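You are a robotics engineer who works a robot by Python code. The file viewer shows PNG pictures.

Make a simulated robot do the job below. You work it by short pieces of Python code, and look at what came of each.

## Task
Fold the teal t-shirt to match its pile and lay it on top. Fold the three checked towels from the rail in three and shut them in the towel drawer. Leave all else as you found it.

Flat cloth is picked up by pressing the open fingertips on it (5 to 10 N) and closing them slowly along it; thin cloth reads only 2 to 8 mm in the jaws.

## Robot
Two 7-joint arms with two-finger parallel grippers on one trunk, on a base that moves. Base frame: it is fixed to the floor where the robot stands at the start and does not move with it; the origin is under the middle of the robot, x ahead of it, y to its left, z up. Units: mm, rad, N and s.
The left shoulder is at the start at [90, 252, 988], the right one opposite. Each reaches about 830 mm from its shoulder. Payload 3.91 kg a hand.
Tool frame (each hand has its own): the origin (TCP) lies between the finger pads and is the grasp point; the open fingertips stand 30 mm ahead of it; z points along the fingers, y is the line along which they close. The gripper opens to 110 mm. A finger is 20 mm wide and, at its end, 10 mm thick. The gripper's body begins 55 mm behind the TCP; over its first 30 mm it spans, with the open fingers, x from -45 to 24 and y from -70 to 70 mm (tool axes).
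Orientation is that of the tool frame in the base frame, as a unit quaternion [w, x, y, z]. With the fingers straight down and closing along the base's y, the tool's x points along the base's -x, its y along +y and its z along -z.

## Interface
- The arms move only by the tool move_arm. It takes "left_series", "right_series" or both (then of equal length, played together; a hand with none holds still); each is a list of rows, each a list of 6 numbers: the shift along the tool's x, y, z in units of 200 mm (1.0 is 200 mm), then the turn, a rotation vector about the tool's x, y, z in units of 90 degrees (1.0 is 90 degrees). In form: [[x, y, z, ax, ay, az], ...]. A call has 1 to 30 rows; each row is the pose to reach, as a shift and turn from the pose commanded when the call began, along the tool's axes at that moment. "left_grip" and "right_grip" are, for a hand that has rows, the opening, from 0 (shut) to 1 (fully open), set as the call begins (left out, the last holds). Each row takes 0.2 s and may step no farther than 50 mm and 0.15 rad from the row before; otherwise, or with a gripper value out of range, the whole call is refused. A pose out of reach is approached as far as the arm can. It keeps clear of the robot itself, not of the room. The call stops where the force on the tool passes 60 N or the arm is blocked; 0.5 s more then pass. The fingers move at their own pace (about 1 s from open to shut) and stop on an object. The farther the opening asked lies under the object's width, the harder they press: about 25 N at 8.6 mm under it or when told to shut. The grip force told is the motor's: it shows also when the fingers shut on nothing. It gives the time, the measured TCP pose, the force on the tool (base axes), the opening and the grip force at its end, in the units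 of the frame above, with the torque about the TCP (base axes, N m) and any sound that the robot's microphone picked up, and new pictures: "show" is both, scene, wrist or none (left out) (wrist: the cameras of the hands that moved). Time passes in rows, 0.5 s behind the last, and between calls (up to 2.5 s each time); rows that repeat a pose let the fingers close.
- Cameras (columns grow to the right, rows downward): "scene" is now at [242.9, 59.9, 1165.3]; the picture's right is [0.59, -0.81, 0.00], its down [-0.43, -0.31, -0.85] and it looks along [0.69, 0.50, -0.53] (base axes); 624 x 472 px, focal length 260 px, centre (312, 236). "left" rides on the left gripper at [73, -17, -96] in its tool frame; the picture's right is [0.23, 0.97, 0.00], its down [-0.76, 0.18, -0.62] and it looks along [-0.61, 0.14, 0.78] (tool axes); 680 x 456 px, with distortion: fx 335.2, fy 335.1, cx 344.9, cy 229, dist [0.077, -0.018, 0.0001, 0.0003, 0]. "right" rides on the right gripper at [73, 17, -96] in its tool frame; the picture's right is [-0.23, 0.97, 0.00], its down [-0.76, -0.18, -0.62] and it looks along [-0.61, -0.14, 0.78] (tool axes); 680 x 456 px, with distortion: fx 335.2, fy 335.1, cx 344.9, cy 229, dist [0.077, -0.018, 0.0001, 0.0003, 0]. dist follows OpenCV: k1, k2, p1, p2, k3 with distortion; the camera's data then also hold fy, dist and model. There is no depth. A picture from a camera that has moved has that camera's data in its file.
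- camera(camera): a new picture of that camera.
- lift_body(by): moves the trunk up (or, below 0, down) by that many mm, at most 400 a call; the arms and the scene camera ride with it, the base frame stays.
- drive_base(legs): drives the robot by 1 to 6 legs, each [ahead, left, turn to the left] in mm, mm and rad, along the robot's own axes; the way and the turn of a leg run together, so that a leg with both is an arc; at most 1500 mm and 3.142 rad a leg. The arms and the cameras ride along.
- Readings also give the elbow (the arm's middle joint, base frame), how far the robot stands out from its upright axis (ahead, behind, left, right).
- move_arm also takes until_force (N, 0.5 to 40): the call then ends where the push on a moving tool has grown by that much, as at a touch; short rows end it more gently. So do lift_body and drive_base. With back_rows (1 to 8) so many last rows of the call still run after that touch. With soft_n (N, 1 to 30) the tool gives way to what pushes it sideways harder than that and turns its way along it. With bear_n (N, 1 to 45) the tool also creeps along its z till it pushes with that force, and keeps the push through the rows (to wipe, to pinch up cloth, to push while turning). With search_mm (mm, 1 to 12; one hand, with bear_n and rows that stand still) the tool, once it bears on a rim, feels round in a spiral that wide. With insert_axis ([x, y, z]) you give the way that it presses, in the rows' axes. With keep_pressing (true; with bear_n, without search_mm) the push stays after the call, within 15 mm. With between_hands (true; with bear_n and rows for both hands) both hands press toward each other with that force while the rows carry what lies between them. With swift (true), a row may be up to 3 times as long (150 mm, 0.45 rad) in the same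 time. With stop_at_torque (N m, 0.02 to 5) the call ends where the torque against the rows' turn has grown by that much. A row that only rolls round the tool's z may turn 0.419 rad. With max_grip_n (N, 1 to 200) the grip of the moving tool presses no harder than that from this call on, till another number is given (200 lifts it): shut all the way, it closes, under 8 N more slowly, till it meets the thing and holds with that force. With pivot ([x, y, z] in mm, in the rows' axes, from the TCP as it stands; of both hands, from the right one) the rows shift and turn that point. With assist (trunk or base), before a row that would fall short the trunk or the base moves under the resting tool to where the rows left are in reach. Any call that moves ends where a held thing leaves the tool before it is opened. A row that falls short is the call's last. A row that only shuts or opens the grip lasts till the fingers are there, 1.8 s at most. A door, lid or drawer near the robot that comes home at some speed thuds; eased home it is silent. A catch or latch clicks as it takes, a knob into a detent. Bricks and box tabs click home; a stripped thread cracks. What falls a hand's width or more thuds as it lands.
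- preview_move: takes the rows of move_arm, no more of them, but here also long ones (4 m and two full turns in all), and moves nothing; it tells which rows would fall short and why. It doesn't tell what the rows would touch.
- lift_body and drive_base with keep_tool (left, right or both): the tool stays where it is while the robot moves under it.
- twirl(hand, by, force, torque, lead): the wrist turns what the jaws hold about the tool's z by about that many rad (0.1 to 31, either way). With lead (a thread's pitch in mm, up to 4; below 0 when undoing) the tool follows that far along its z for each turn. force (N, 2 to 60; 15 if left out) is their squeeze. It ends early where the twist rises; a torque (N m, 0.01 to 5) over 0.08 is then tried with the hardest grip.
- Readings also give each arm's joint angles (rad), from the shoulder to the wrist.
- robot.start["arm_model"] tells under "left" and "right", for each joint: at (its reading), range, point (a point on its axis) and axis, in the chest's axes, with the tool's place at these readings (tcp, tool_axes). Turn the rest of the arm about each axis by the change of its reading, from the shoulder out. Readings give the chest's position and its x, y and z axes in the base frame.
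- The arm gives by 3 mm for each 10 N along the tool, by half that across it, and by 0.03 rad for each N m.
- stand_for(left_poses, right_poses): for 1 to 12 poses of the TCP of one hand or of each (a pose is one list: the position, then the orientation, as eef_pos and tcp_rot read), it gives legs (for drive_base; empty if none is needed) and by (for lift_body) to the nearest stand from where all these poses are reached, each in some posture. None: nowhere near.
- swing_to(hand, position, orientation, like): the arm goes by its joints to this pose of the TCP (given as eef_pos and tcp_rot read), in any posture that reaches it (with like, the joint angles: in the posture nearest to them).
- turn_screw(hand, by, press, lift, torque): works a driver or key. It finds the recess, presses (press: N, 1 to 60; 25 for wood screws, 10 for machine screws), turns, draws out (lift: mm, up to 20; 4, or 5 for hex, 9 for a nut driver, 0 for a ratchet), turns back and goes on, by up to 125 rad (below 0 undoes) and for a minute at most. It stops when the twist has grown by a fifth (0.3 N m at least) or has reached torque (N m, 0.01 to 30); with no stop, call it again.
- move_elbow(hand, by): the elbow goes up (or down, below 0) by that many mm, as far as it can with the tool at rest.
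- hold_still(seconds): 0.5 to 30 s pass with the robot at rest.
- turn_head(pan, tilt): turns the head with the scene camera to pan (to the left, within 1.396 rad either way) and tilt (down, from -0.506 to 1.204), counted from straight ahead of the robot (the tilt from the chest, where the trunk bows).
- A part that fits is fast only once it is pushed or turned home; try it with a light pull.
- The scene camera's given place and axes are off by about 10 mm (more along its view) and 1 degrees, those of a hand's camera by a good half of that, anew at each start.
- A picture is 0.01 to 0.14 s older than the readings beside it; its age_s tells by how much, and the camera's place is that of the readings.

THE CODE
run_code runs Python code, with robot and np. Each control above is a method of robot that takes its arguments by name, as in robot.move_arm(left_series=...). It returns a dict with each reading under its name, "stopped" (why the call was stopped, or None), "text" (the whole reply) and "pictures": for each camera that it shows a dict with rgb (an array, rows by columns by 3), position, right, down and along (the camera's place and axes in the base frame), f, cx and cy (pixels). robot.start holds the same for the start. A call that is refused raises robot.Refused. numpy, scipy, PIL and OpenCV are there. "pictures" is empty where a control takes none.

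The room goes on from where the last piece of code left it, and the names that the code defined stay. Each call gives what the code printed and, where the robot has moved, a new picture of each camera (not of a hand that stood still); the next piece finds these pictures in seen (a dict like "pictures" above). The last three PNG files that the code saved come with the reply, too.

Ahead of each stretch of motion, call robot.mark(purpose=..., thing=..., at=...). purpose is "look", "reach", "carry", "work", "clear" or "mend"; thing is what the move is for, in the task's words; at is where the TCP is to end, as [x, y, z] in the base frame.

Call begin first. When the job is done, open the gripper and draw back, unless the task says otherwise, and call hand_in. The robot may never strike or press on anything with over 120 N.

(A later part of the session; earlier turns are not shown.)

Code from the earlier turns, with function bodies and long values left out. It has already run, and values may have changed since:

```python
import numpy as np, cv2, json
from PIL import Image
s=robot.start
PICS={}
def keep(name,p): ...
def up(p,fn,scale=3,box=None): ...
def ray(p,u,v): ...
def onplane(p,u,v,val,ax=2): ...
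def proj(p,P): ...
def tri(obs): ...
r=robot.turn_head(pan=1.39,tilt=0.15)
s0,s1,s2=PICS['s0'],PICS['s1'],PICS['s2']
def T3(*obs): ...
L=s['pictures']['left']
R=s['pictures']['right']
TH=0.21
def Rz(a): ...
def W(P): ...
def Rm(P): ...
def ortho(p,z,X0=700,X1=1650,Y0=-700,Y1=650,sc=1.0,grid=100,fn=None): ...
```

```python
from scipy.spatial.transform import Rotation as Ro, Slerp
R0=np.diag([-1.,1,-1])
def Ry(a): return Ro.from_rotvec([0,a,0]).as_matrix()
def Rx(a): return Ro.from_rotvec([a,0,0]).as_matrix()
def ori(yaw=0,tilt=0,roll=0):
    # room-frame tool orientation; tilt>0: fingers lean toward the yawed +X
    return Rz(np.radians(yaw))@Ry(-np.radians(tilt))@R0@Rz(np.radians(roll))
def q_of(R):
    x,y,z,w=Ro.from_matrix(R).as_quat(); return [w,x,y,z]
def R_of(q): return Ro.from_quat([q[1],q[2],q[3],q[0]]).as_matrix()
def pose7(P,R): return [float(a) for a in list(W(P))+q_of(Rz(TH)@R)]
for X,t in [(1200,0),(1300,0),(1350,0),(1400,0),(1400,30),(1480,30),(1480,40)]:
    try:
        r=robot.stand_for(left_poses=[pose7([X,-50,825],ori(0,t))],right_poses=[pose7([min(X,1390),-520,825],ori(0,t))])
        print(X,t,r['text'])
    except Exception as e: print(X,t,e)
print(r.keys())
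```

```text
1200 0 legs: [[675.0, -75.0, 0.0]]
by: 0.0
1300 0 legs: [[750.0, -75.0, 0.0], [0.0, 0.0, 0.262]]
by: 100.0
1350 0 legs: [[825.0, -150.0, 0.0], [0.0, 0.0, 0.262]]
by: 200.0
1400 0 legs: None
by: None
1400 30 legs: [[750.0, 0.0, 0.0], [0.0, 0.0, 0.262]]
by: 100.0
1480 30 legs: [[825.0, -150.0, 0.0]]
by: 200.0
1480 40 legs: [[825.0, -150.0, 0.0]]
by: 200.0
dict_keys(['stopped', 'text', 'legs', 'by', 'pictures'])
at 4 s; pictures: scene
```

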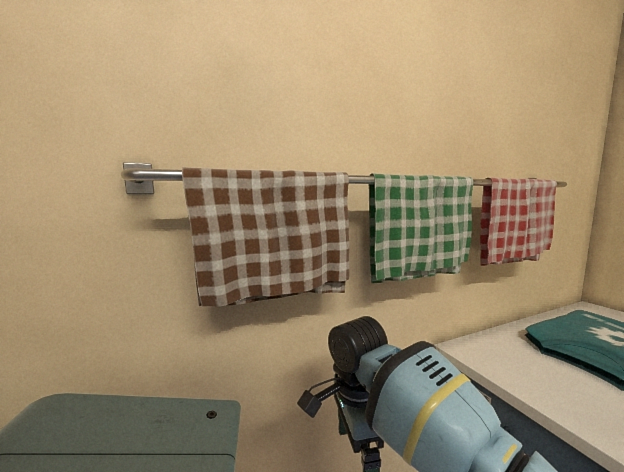

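```python
from scipy.optimize import least_squares
AM=s['arm_model']
ST=dict(s)
def upd(r):
    for k,v in r.items():
        if k not in('pictures',): ST[k]=v
    return r
def fk(h,q):
    m=AM[h]; R=np.eye(3); t=np.zeros(3); pts=[]
    for i in range(7):
        p=np.array(m['point'][i]); a=np.array(m['axis'][i]); a=a/np.linalg.norm(a)
        pts.append(R@p+t)
        Ri=Ro.from_rotvec(a*(q[i]-m['at'][i])).as_matrix()
        t=R@(p-Ri@p)+t; R=R@Ri
    return R@np.array(m['tcp'])+t, R@np.array(m['tool_axes']).T, np.array(pts)
def chest(st=None):
    st=st or ST
    return np.array(st['chest position']),np.array(st['chest axes']).T
def fkb(h,q,ch=None):
    c,C=ch or chest(); p,R,pts=fk(h,q); return C@p+c,C@R,pts@C.T+c
for h in('left','right'):
    p,R,pts=fkb(h,ST[h+'_joint angles']); print(p.round(1),R.round(3),pts.round())
    p,R,pts=fk(h,np.zeros(7)); print('zero',p.round(1),R.round(2),pts.round())
def ik(h,P,R,q0,ch=None,wq=0.02,elb=None):
    rg=np.array(AM[h]['range']); q0=np.clip(q0,rg[:,0]+.021,rg[:,1]-.021)
    def f(q):
        p,Rr,pts=fkb(h,q,ch)
        e=[(p-P)/10,Ro.from_matrix(Rr@R.T).as_rotvec()*20,(q-q0)*wq]
        if elb is not None: e.append((pts[3]-elb)/2000)
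        return np.concatenate(e)
    o=least_squares(f,q0,bounds=(rg[:,0]+.02,rg[:,1]-.02))
    p,Rr,pts=fkb(h,o.x,ch)
    return o.x,np.linalg.norm(p-P),np.linalg.norm(Ro.from_matrix(Rr@R.T).as_rotvec()),pts
rng=np.random.default_rng(0)
for h,sg in(('left',1),('right',-1)):
  for P in ([450,sg*300,950],):
    rg=np.array(AM[h]['range'])
    for i in range(12):
        q,e,er,pts=ik(h,np.array(P),R0,rng.uniform(rg[:,0],rg[:,1]))
        if e<2: print(h,q.round(2),pts[3].round())
```

```text
[313.7 466.6 797.7] [[-1.     0.005 -0.01 ]
 [ 0.005  1.     0.   ]
 [ 0.01   0.    -1.   ]] [[ 90. 182. 988.]
 [ 90. 252. 988.]
 [183. 222. 967.]
 [409. 180. 921.]
 [398. 280. 941.]
 [315. 466. 988.]
 [315. 467. 933.]]
zero [  20.1  252.1 -830. ] [[-1.  0.  0.]
 [ 0.  1.  0.]
 [-0.  0. -1.]] [[  20.  182.    0.]
 [  20.  252.    0.]
 [  20.  252. -100.]
 [  50.  252. -333.]
 [  20.  252. -431.]
 [  20.  252. -640.]
 [  20.  252. -695.]]
[483.6  37.8 898.3] [[-1.    -0.004 -0.005]
 [-0.004  1.    -0.   ]
 [ 0.005 -0.    -1.   ]] [[  90. -182.  988.]
 [  90. -252.  988.]
 [ 188. -263. 1003.]
 [ 420. -261. 1043.]
 [ 460. -168. 1060.]
 [ 485.   38. 1088.]
 [ 484.   38. 1033.]]
zero [  20.1 -252.  -830.1] [[-1.  0.  0.]
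 [ 0.  1.  0.]
 [-0.  0. -1.]] [[  20. -182.    0.]
 [  20. -252.    0.]
 [  20. -252. -100.]
 [  50. -252. -333.]
 [  20. -252. -431.]
 [  20. -252. -640.]
 [  20. -252. -695.]]
left [-0.31  2.08  1.29  2.01 -1.18  1.69 -2.21] [ 247.  528. 1092.]
left [ 2.25  1.03 -1.13  2.01 -1.33  1.99 -2.11] [ 283.  524. 1009.]
left [ 0.36  2.55  0.31  2.01 -0.72  1.13 -2.6 ] [ 193.  431. 1251.]
left [ 2.25  1.03 -1.13  2.01  1.81 -1.99  1.03] [ 283.  524. 1009.]
left [ 0.31  2.43  0.43  2.01  2.31 -1.22  0.64] [ 200.  459. 1226.]
left [ 2.4   1.06 -1.32  2.01 -1.29  1.91 -2.13] [ 273.  528. 1031.]
right [ 2.25  1.03 -1.13  2.01  1.81 -1.99  1.03] [ 283. -524. 1009.]
right [ 2.25  1.03 -1.13  2.01  1.81 -1.99  1.03] [ 283. -524. 1009.]
right [ 0.12  2.23  0.74  2.01  2.13 -1.43  0.8 ] [ 218. -502. 1169.]
right [-0.02  2.16  0.93  2.01 -1.09  1.53 -2.28] [ 229. -516. 1139.]
right [-0.54  2.07  1.57  2.01  1.9  -1.8   0.98] [ 260. -530. 1060.]
at 4 s; pictures: none, as the robot has not moved
```

```python
def brief(r,hands=('left','right')):
    upd(r)
    print('t',r.get('time_s'),'stopped:',r.get('stopped'))
    for h in hands:
        print(' ',h,'room',Rm(r[h+'_eef_pos']).round(1),'F',Rm(r[h+'_contact_force']).round(1),'w',r[h+'_width'],'g',r[h+'_grip_force'],'q',np.round(r[h+'_joint angles'],2),'elb',Rm(r[h+'_elbow']).round())
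    known=('time_s','left_','right_','trunk travel','robot x','stands out','chest','head pan')
    for l in r['text'].split('\n'):
        if not l.startswith(known): print('  !',l)
def body():
    x,y,a=ST['robot x, y, heading']
    print('base room',Rm([x,y,0]).round(),round(a-TH,3),'chest',Rm(ST['chest position']).round(),'pitch',round(np.degrees(np.arcsin(-ST['chest axes'][0][2])),1),'out',ST['stands out'],ST['trunk travel left (down, up)'],ST['head pan, tilt'])
robot.mark(purpose='reach',thing='teal t-shirt',at=[483.7,37.6,898.5])
r=robot.lift_body(by=200,keep_tool='both'); brief(r); body()
r=robot.turn_head(pan=0.0,tilt=0.75); upd(r)
keep('s3',r['pictures']['scene']); up(PICS['s3'],'a.png',2.5)
```

```text
t 5.5 stopped: None
  left room [403.5 391.  797.5] F [-0.4  0.1  0.4] w 110.0 g 0.1 q [ 1.83 -0.35  1.55  2.26  1.83  1.69  1.24] elb [414.  84. 959.]
  right room [481.2 -64.  897.6] F [-0.1  0.  -0.2] w 110.0 g 0.1 q [ 2.21  0.12 -1.56  1.54 -1.5   1.6  -1.72] elb [ 347. -342. 1078.]
  ! left hand out of reach, approached as far as the arm can: row 1
base room [1. 1. 0.] -0.207 chest [  60.  -13. 1066.] pitch 32.6 out [530.0, 310.0, 540.0, 320.0] [-318.0, 196.0] [1.389, 0.148]
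at 7 s; pictures: scene, a.png
```

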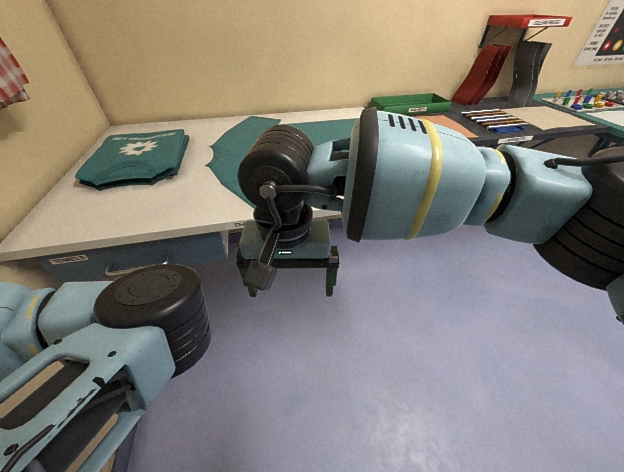

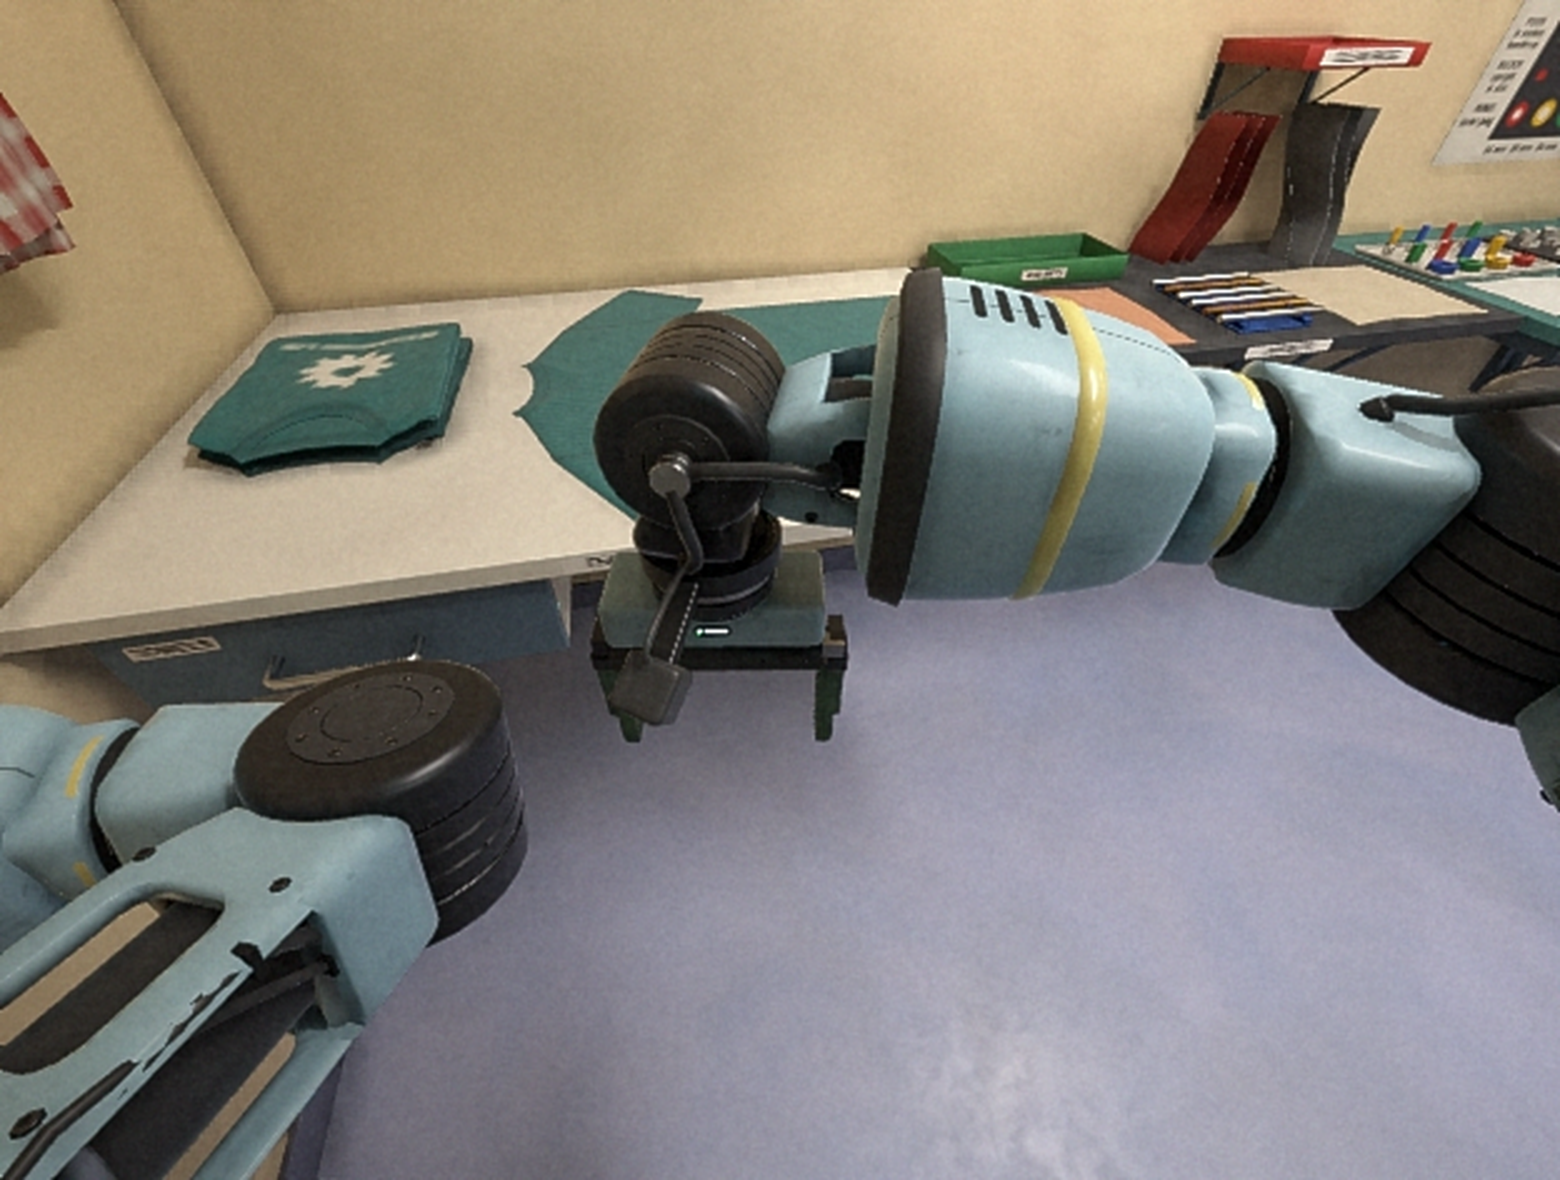

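```python
for h,sg in(('left',1),('right',-1)):
  for P,t in (([470,sg*250,860],25),([470,sg*250,880],35)):
    for q0 in ([1.2,0.3,-0.5,1.9,-0.4,1.2,-0.5],[1.5,0.6,-0.9,1.9,-0.8,1.5,-1.2]):
        q,e,er,pts=ik(h,np.array(P),ori(0,t),np.array(q0)); print(h,P,t,q.round(2),round(e,1),round(er,3),pts[3].round())
qa=np.array(ST['left_joint angles']); qb,_,_,_=ik('left',np.array([470,250,880]),ori(0,35),np.array([1.2,0.3,-0.5,1.9,-0.4,1.2,-0.5]))
for a in np.linspace(0,1,8):
    p,R,pts=fkb('left',qa+(qb-qa)*a); print(Rm(p).round(),Rm(pts[3]).round(),Rm(pts[5]).round(),R[:,2].round(2))
s3=PICS['s3']
def T(*obs): return tri([(p,(u+.5)/k-.5,(v+.5)/k-.5) for p,u,v,k in obs])
for o in [((s0,945,461,3),(s2,1746,903,3),(s3,274,313,2.5)),((s0,1137,600,3),(s1,105,1277,3),(s3,512,413,2.5)),((s0,1162,556,3),(s1,166,1175,3),(s3,521,366,2.5))]:
    X,e=T(*o); print(Rm(X).round(),e)
```

```text
left [470, 250, 860] 25 [ 1.59  1.01 -1.03  2.32 -2.15  1.64 -2.  ] 0.0 0.0 [256. 520. 965.]
left [470, 250, 860] 25 [ 1.69  1.03 -1.14  2.32 -2.12  1.59 -1.96] 0.0 0.0 [257. 524. 982.]
left [470, 250, 880] 35 [ 1.56  1.04 -1.    2.42 -2.3   1.6  -1.95] 0.0 0.0 [245. 527. 966.]
left [470, 250, 880] 35 [ 1.66  1.07 -1.12  2.42 -2.28  1.56 -1.91] 0.0 0.0 [246. 532. 984.]
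right [470, -250, 860] 25 [ 1.59  1.01 -1.03  2.32 -2.15  1.64 -2.  ] 0.0 0.0 [ 256. -520.  965.]
right [470, -250, 860] 25 [ 1.69  1.04 -1.14  2.32 -2.12  1.59 -1.96] 0.0 0.0 [ 257. -524.  982.]
right [470, -250, 880] 35 [ 1.56  1.05 -1.    2.42 -2.3   1.6  -1.95] 0.0 0.0 [ 245. -527.  966.]
right [470, -250, 880] 35 [ 1.66  1.07 -1.12  2.42 -2.28  1.56 -1.91] 0.0 0.0 [ 246. -532.  984.]
[404. 391. 798.] [413.  83. 959.] [406. 390. 988.] [-0.01 -0.   -1.  ]
[304. 455. 926.] [435. 143. 954.] [ 388.  415. 1092.] [-0.48  0.11 -0.87]
[ 216.  416. 1067.] [445. 203. 951.] [ 367.  394. 1180.] [-0.8  -0.05 -0.6 ]
[ 188.  290. 1160.] [444. 260. 949.] [ 356.  337. 1235.] [-0.81 -0.43 -0.4 ]
[ 238.  145. 1164.] [434. 316. 949.] [ 362.  264. 1245.] [-0.51 -0.75 -0.43]
[ 340.   59. 1087.] [415. 368. 951.] [ 381.  200. 1208.] [-0.06 -0.77 -0.63]
[445.  66. 976.] [386. 418. 956.] [ 401.  165. 1132.] [ 0.34 -0.46 -0.82]
[512. 147. 880.] [349. 465. 966.] [ 405.  169. 1036.] [ 0.57  0.   -0.82]
[1430.  518.  836.] [5.3, 5.8, 2.4]
[1055.  126.  811.] [1.5, 5.1, 5.2]
[1201.  126.  810.] [1.5, 4.5, 5.5]
at 7 s; pictures: none, as the robot has not moved
```

```python
from scipy.interpolate import CubicSpline, PchipInterpolator
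CMD={}
def meas(h): return Rm(ST[h+'_eef_pos']), Rz(TH).T@R_of(ST[h+'_tcp_rot'])
def cur(h):
    P,R=meas(h)
    if h in CMD:
        Pc,Rc=CMD[h]
        if np.linalg.norm(Pc-P)<4: P=Pc
        if np.linalg.norm(Ro.from_matrix(Rc@R.T).as_rotvec())<0.014: R=Rc
    return P,R
def dense(h,wps,M=400,start=None,lin=False):
    P0,R0_=start or cur(h)
    Ps=[P0]+[np.array(w[0],float) for w in wps]; Rs=[R0_]
    for w in wps: Rs.append(Rs[-1] if w[1] is None else w[1])
    return np.array(Ps),Ro.from_matrix(np.array(Rs))
def plan(paths,step=35,rstep=0.12,lin=False,ease=True,starts=None):
    # paths: {hand:[(P,R),...]} same number of waypoints; returns {hand:[(P,R)...]} rows
    D={h:dense(h,w,start=(starts or {}).get(h)) for h,w in paths.items()}
    n=len(next(iter(paths.values())))
    seg=np.zeros(n)
    for Ps,Rs in D.values():
        seg=np.maximum(seg,np.maximum(np.linalg.norm(np.diff(Ps,axis=0),axis=1)/step,(Rs[1:]*Rs[:-1].inv()).magnitude()/rstep))
    seg=np.maximum(seg,1e-3); t=np.r_[0,np.cumsum(seg)]
    N=max(1,int(np.ceil(t[-1]*(1.12 if ease else 1))))
    while True:
        u=np.arange(1,N+1)/N
        if ease: u=u-0.45*np.sin(2*np.pi*u)/(2*np.pi)*0.5
        tt=np.clip(u*t[-1],0,t[-1]); out={}; ok=True
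        for h,(Ps,Rs) in D.items():
            PP=np.stack([np.interp(tt,t,Ps[:,i]) for i in range(3)],-1) if lin else PchipInterpolator(t,Ps)(tt)
            RR=Slerp(t,Rs)(tt); A=Ro.concatenate([Rs[:1],RR])
            if np.linalg.norm(np.diff(np.vstack([Ps[:1],PP]),axis=0),axis=1).max()>49 or (A[1:]*A[:-1].inv()).magnitude().max()>0.147: ok=False
            out[h]=list(zip(PP,RR.as_matrix()))
        if ok: return out
        N+=1
def torows(h,poses):
    P0,Rc=cur(h)
    return [[float(a) for a in np.r_[Rc.T@(P-P0)/200,Ro.from_matrix(Rc.T@R).as_rotvec()/(np.pi/2)]] for P,R in poses]
def play(pl,grip=None,show='none',quiet=False,**kw):
    N=len(next(iter(pl.values()))); k=int(np.ceil(N/30)); ed=[int(round(N*i/k)) for i in range(k+1)]
    for a,b in zip(ed[:-1],ed[1:]):
        args={h+'_series':torows(h,p[a:b]) for h,p in pl.items()}
        if grip is not None and a==0:
            for h in pl:
                g=grip.get(h) if isinstance(grip,dict) else grip
                if g is not None: args[h+'_grip']=float(np.clip(g/110,0,1))
        if show!='none' and b==N: args['show']=show
        r=robot.move_arm(**args,**kw); upd(r)
        for h,p in pl.items(): CMD[h]=p[b-1]
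        if r['stopped']: break
        if 'out of reach' in r['text'] and b<N: break
    if not quiet: brief(r,tuple(pl))
    return r
def go(left=None,right=None,step=38,rstep=0.12,lin=False,ease=True,hold=0,**kw):
    paths={h:w for h,w in(('left',left),('right',right)) if w is not None}
    pl=plan(paths,step,rstep,lin,ease)
    for h in pl: pl[h]+= [pl[h][-1]]*hold
    return play(pl,**kw)
def prev(left=None,right=None,**kw):
    paths={h:w for h,w in(('left',left),('right',right)) if w is not None}
    pl=plan(paths,**kw); N=len(next(iter(pl.values())))
    idx=np.unique(np.linspace(0,N-1,min(N,30)).round().astype(int))
    print(N,'rows:',robot.preview_move(**{h+'_series':torows(h,[p[i] for i in idx]) for h,p in pl.items()})['text'])
def mark(p,thing,P): robot.mark(purpose=p,thing=thing,at=[float(round(a,1)) for a in W(P)])
def bpose():
    x,y,a=ST['robot x, y, heading']; return Rm([x,y,0])[:2],a-TH
def rel(P,R):
    b,a=bpose(); return (Rz(a)@np.array(P,float)+[b[0],b[1],0],Rz(a)@R)
Lw=[rel([520,330,860],ori(0,25))]; Rw=[rel([520,-270,860],ori(0,10))]
prev(left=Lw,right=Rw)
for h,w in(('left',Lw),):
    q=np.array(ST[h+'_joint angles'])
    for q0 in (q,[1.0,0,0,2,0,1.8,0],[1.2,0.3,-0.5,1.9,-0.4,1.2,-0.5]):
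        q_,e,er,pts=ik(h,W(w[0][0]),Rz(TH)@w[0][1],np.array(q0)); print(q_.round(2),round(e,1),round(er,3),pts[3].round())
```

```text
10 rows: left hand would fall short: row 2, 3, 4, 5, 6, 7, 8, 9, 10 (row 2: the arm would meet the robot's body; short by 8.0 mm and 0.017 rad; another posture of the arm reaches the last pose; with assist the robot looks for a place from which the rows are in reach)
[ 2.87 -0.38  2.55  2.09  1.78  0.71  1.47] 2.9 0.014 [ 330.  144. 1246.]
[ 1.23 -0.38  0.54  2.11  2.64  1.99  2.39] 9.6 0.062 [290. 143. 822.]
[ 1.51  1.13 -0.9   2.1  -2.08  1.49 -2.29] 0.0 0.0 [221. 543. 975.]
at 7 s; pictures: scene
```

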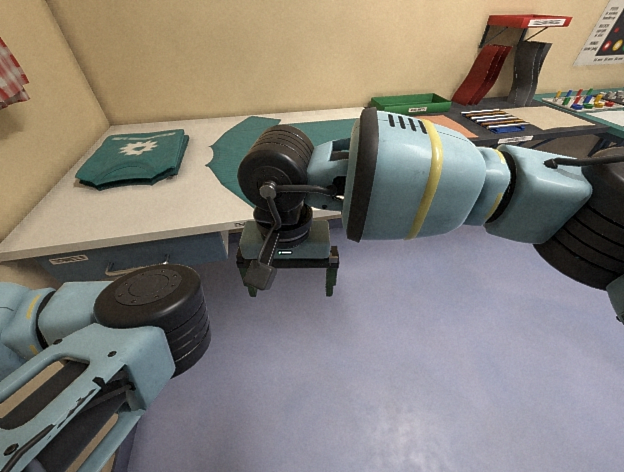

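```python
def leg_to(X,Y,hd,frm=None):
    b,a=frm or bpose(); d=Rz(a)[:2,:2].T@(np.array([X,Y])-b); th=hd-a
    k=1 if abs(th)<1e-6 else np.sin(th/2)/(th/2)
    v=Rz(th/2)[:2,:2].T@d/k
    return [float(v[0]),float(v[1]),float(th)]
def drive(*tg,**kw):
    legs=[];frm=bpose()
    for X,Y,hd in tg:
        legs.append(leg_to(X,Y,hd,frm)); frm=(np.array([X,Y]),hd)
    r=robot.drive_base(legs=legs,**kw); CMD.clear(); brief(r); body(); return r
def lift(by,**kw):
    r=robot.lift_body(by=by,**kw); CMD.clear(); brief(r); body(); return r
mark('reach','teal t-shirt',[690,-260,1050])
r=drive((200,-300,0)); keep('s4',r['pictures']['scene'])
r=lift(150)
keep('s5',robot.camera(camera='scene')['pictures']['scene'])
ortho(PICS['s5'],800,fn='a.png')
```

```text
t 10.6 stopped: None
  left room [507.  167.4 798.3] F [-0.1  0.3 -0.1] w 110.0 g 0.0 q [ 1.84 -0.35  1.55  2.26  1.83  1.69  1.24] elb [ 580. -132.  959.]
  right room [ 677.7 -261.3  898.9] F [-0.6 -0.1  0.3] w 110.0 g 0.0 q [ 2.21  0.12 -1.56  1.54 -1.5   1.6  -1.72] elb [ 605. -561. 1079.]
base room [ 194. -303.    0.] 0.002 chest [ 255. -299. 1066.] pitch 32.6 out [530.0, 310.0, 540.0, 320.0] [-318.0, 196.0] [0.002, 0.752]
t 12.9 stopped: None
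  left room [507.3 167.  947. ] F [-0.3  0.3  0.4] w 110.0 g 0.0 q [ 1.6  -0.37  1.56  2.15  1.82  1.63  1.37] elb [ 542. -140. 1126.]
  right room [ 678.6 -261.3 1047.2] F [-0.5  1.1  0.3] w 110.0 g 0.0 q [ 1.9   0.08 -1.52  1.38 -1.56  1.62 -1.85] elb [ 567. -549. 1221.]
base room [ 195. -303.    0.] 0.002 chest [ 214. -300. 1219.] pitch 17.6 out [530.0, 280.0, 540.0, 320.0] [-468.0, 46.0] [0.002, 0.752]
at 13 s; pictures: scene, right, left, a.png
```

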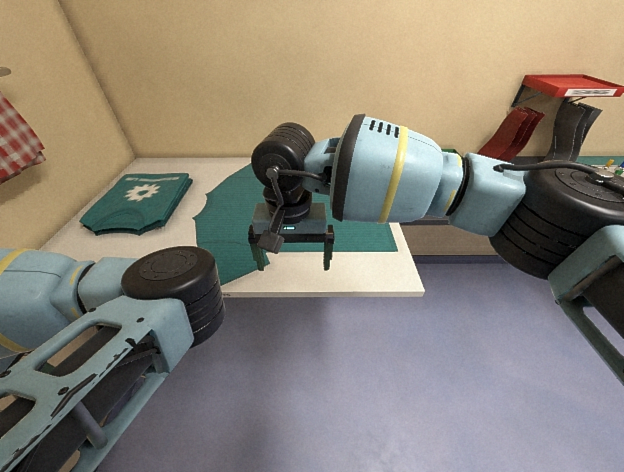

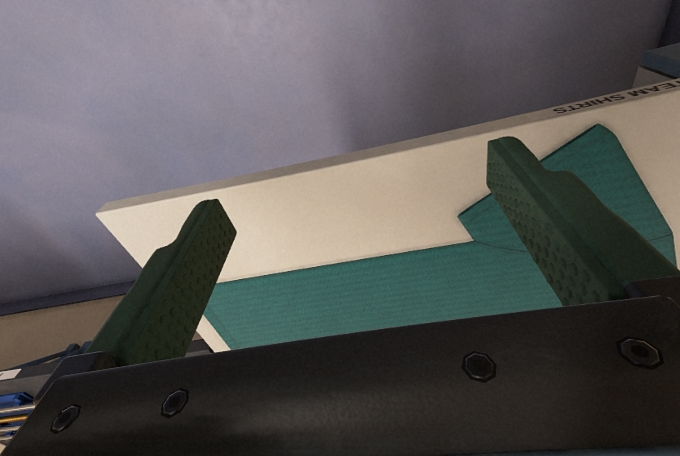

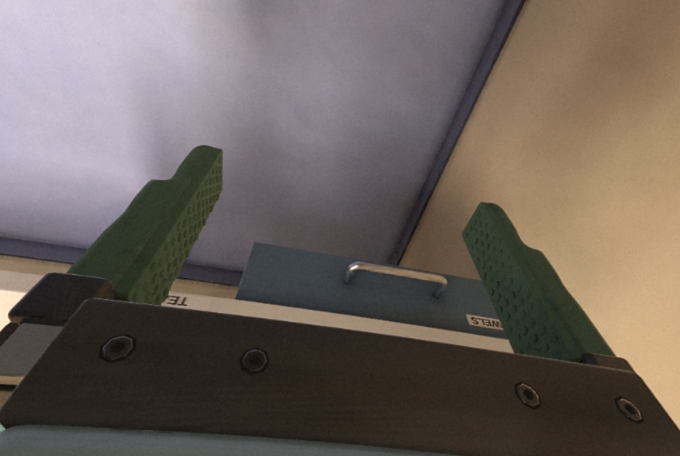

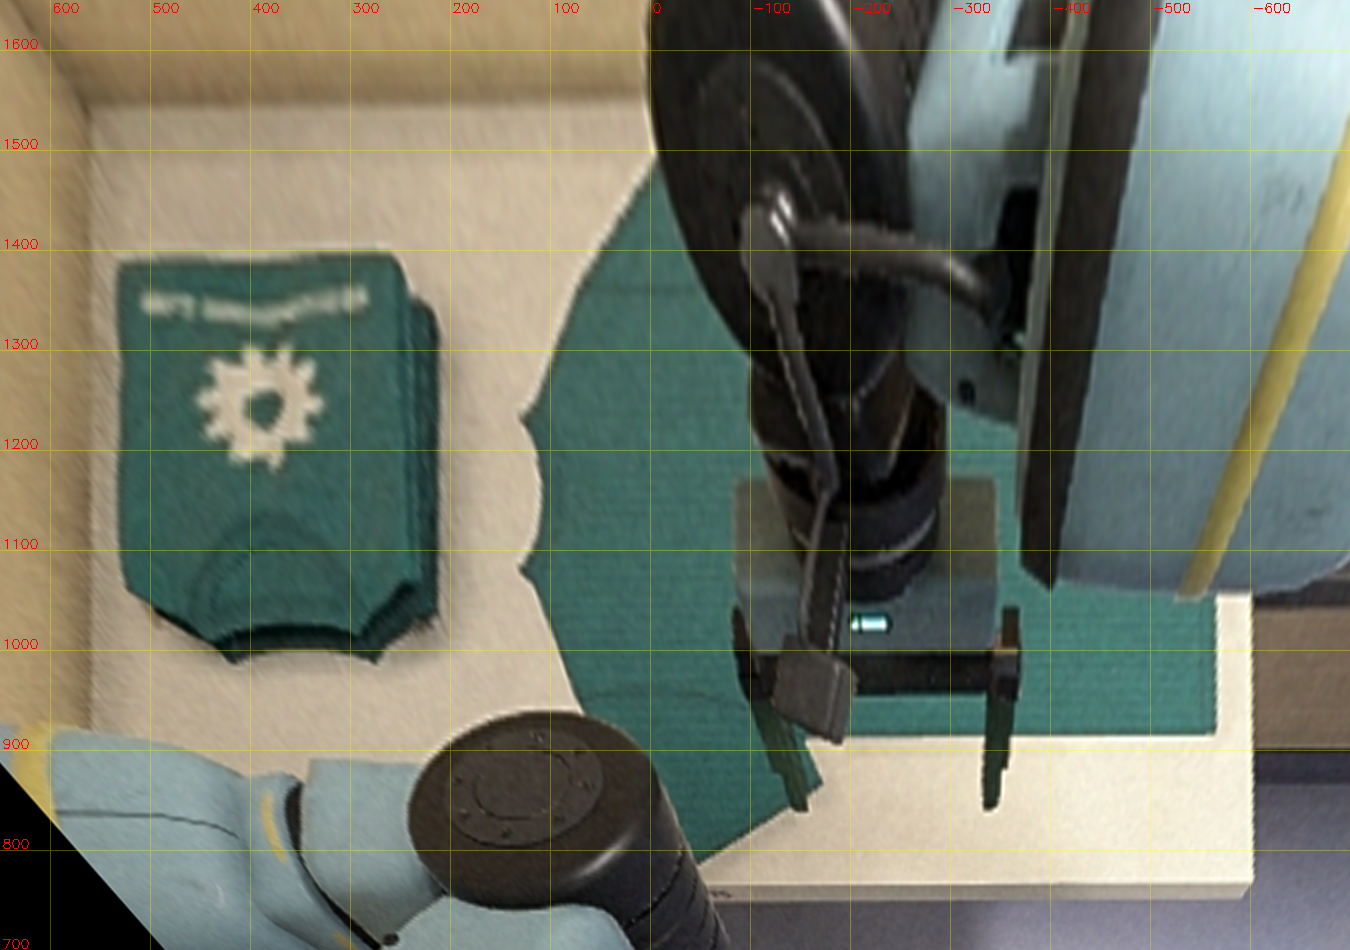

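```python
keep('r5',seen['right']);keep('l5',seen['left'])
def ikr(h,P,R,q0,**k):
    q,e,er,pts=ik(h,W(P),Rz(TH)@R,np.array(q0,float),**k); return q,e,er,Rm(pts)
qL=[0.3,0.5,-0.3,1.9,0.5,-1.5,0.5]; qR=[0.6,0.9,-0.5,1.9,-1.9,1.5,-2.0]
for h,q0,Ps in(('left',qL,[[260,230,900],[240,230,830],[450,230,1000],[650,230,850]]),('right',qR,[[360,-245,900],[360,-245,830],[550,-245,840]]),('right',qL,[[360,-245,900],[360,-245,830],[550,-245,840]])):
    for P in Ps:
        q,e,er,pts=ikr(h,*rel(P,ori()),q0); print(h,P,q.round(2),round(e,1),round(er,3),pts[3].round())
qa=np.array(ST['left_joint angles']); qb,_,_,_=ikr('left',*rel([300,280,900],ori()),qL)
for a in np.linspace(0,1,8):
    p,R,pts=fkb('left',qa+(qb-qa)*a); print(Rm(p).round(),Rm(pts[3]).round(),Rm(pts[5]).round(),R[:,2].round(2))
```

```text
left [260, 230, 900] [ 1.62  1.04 -1.84  2.49  1.12 -1.39  1.51] 4.4 0.019 [ 418.  224. 1156.]
left [240, 230, 830] [ 0.13  0.54 -0.41  2.43  0.44 -1.99  0.73] 0.0 0.0 [208. 113. 921.]
left [450, 230, 1000] [ 1.27  0.7  -0.85  1.94  1.22 -1.99  0.99] 0.0 0.0 [ 464.  151. 1075.]
left [650, 230, 850] [ 1.39  0.06 -0.45  0.49  0.42 -1.53  0.15] 0.0 0.0 [ 540.  -40. 1081.]
right [360, -245, 900] [ 0.84  0.84 -0.76  2.2  -2.13  1.86 -2.14] 0.0 0.0 [ 372. -786. 1019.]
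right [360, -245, 830] [ 0.73  0.82 -0.82  2.08 -2.27  1.7  -2.21] 0.0 0.0 [ 353. -780. 1000.]
right [550, -245, 840] [ 1.16  0.51 -0.89  1.32 -2.23  1.64 -2.58] 0.0 0.0 [ 473. -693. 1027.]
right [360, -245, 900] [ 0.71  0.72 -0.57  2.2   0.91 -1.99  0.9 ] 0.0 0.0 [ 358. -760.  983.]
right [360, -245, 830] [ 0.45  0.49 -0.38  2.09  0.56 -1.98  0.6 ] 0.0 0.0 [ 305. -699.  921.]
right [550, -245, 840] [ 0.97  0.29 -0.44  1.32  0.51 -1.83  0.34] 0.0 0.0 [ 454. -635.  976.]
[507. 167. 947.] [ 542. -139. 1126.] [ 509.  167. 1137.] [-0.01 -0.   -1.  ]
[ 415.  326. 1066.] [ 537.  -85. 1079.] [ 480.  198. 1189.] [-0.47  0.59 -0.65]
[ 381.  360. 1273.] [ 516.  -32. 1037.] [ 469.  195. 1240.] [-0.63  0.75  0.17]
[ 449.  254. 1439.] [ 483.   18. 1002.] [ 478.  164. 1274.] [-0.25  0.43  0.87]
[ 578.   78. 1446.] [441.  66. 977.] [ 501.  115. 1276.] [ 0.44 -0.1   0.89]
[ 663.  -61. 1282.] [393. 110. 965.] [ 522.   60. 1241.] [ 0.86 -0.47  0.22]
[ 629.  -93. 1054.] [342. 150. 967.] [ 524.   11. 1174.] [ 0.65 -0.42 -0.63]
[494. -23. 900.] [294. 187. 983.] [ 494.  -23. 1090.] [ 0.  0. -1.]
at 13 s; pictures: none, as the robot has not moved
```

```python
mark('reach','teal t-shirt',rel([380,-245,900],ori())[0])
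r=go(right=[rel([380,-245,900],ori())],grip=60)
P,R=rel([310,240,900],ori())
qb,e,er,_=ikr('left',P,R,[0.7,0.7,-0.6,2.2,0.9,-1.9,0.9]); print(qb.round(2),e,er)
def swing(h,P,R,like=None):
    p=pose7(P,R); kw={} if like is None else {'like':[float(a) for a in like]}
    r=robot.swing_to(hand=h,position=p[:3],orientation=p[3:],**kw); CMD[h]=(np.array(P,float),R); brief(r,(h,)); return r
mark('reach','teal t-shirt',P)
try: r=swing('left',P,R,qb)
except robot.Refused as e: print('refused',e)
```

```text
t 15.4 stopped: None
  right room [ 573.7 -548.2  901.7] F [-1.   0.3 -0.1] w 60.5 g 0.1 q [ 1.65  0.99 -1.71  2.13 -1.86  1.37 -1.96] elb [ 434. -813. 1163.]
  ! right joints allow a turn about the tool's z of: [5.061, -1.047]
[ 0.62  0.77 -0.6   2.37  0.91 -1.99  1.03] 4.6379808267670436e-05 1.6634104811805062e-07
t 24.9 stopped: None
  left room [503.7 -62.5 900.5] F [-0.2 -0.1 -0.1] w 110.0 g 0.0 q [ 0.7   0.84 -0.7   2.37  0.96 -1.92  1.09] elb [ 344.  186. 1003.]
at 25 s; pictures: scene, right, left
```

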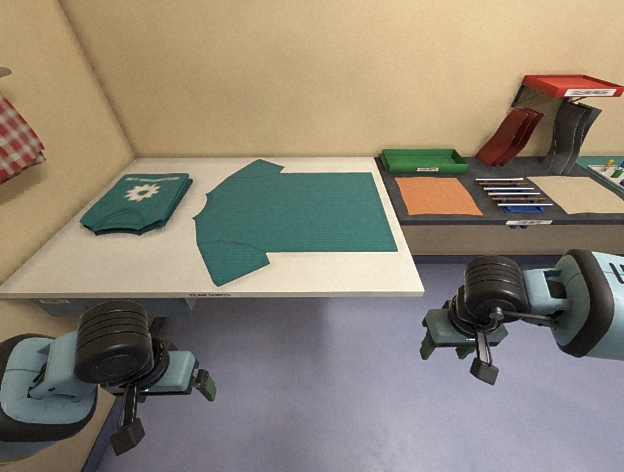

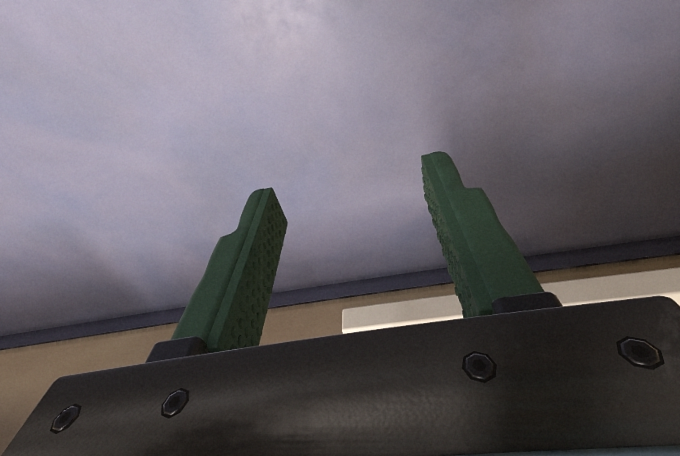

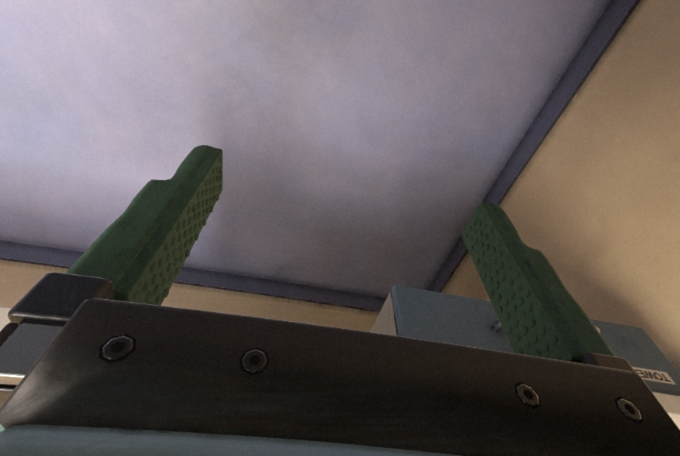

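```python
def shot(cam='scene',n=3):
    ps=[robot.camera(camera=cam)['pictures'][cam] for i in range(n)]
    p=dict(ps[-1]); p['rgb']=np.mean([q['rgb'] for q in ps],0).round().astype(np.uint8); return p
def head(pan,tilt):
    r=robot.turn_head(pan=pan,tilt=tilt); upd(r); return r
keep('s6',shot())
mark('reach','teal t-shirt',[860,-60,900])
r=drive((545,-300,0))
keep('s7',shot()); keep('l7',shot('left')); keep('r7',shot('right'))
ortho(PICS['s6'],800,fn='a.png');ortho(PICS['s7'],800,fn='b.png')
up(PICS['s7'],'c.png',3)
```

```text
t 27.5 stopped: None
  left room [857.5 -59.4 899.7] F [-0.3  0.3  0. ] w 110.0 g 0.1 q [ 0.7   0.84 -0.7   2.37  0.96 -1.92  1.09] elb [ 697.  189. 1002.]
  right room [ 927.2 -544.7  901.7] F [-0.2 -0.1  0.5] w 60.5 g 0.1 q [ 1.65  0.99 -1.71  2.13 -1.86  1.37 -1.96] elb [ 787. -810. 1163.]
base room [ 548. -293.    0.] 0.002 chest [ 567. -297. 1219.] pitch 17.6 out [430.0, 280.0, 560.0, 580.0] [-468.0, 46.0] [0.002, 0.752]
at 28 s; pictures: scene, right, left, a.png, b.png, c.png
```

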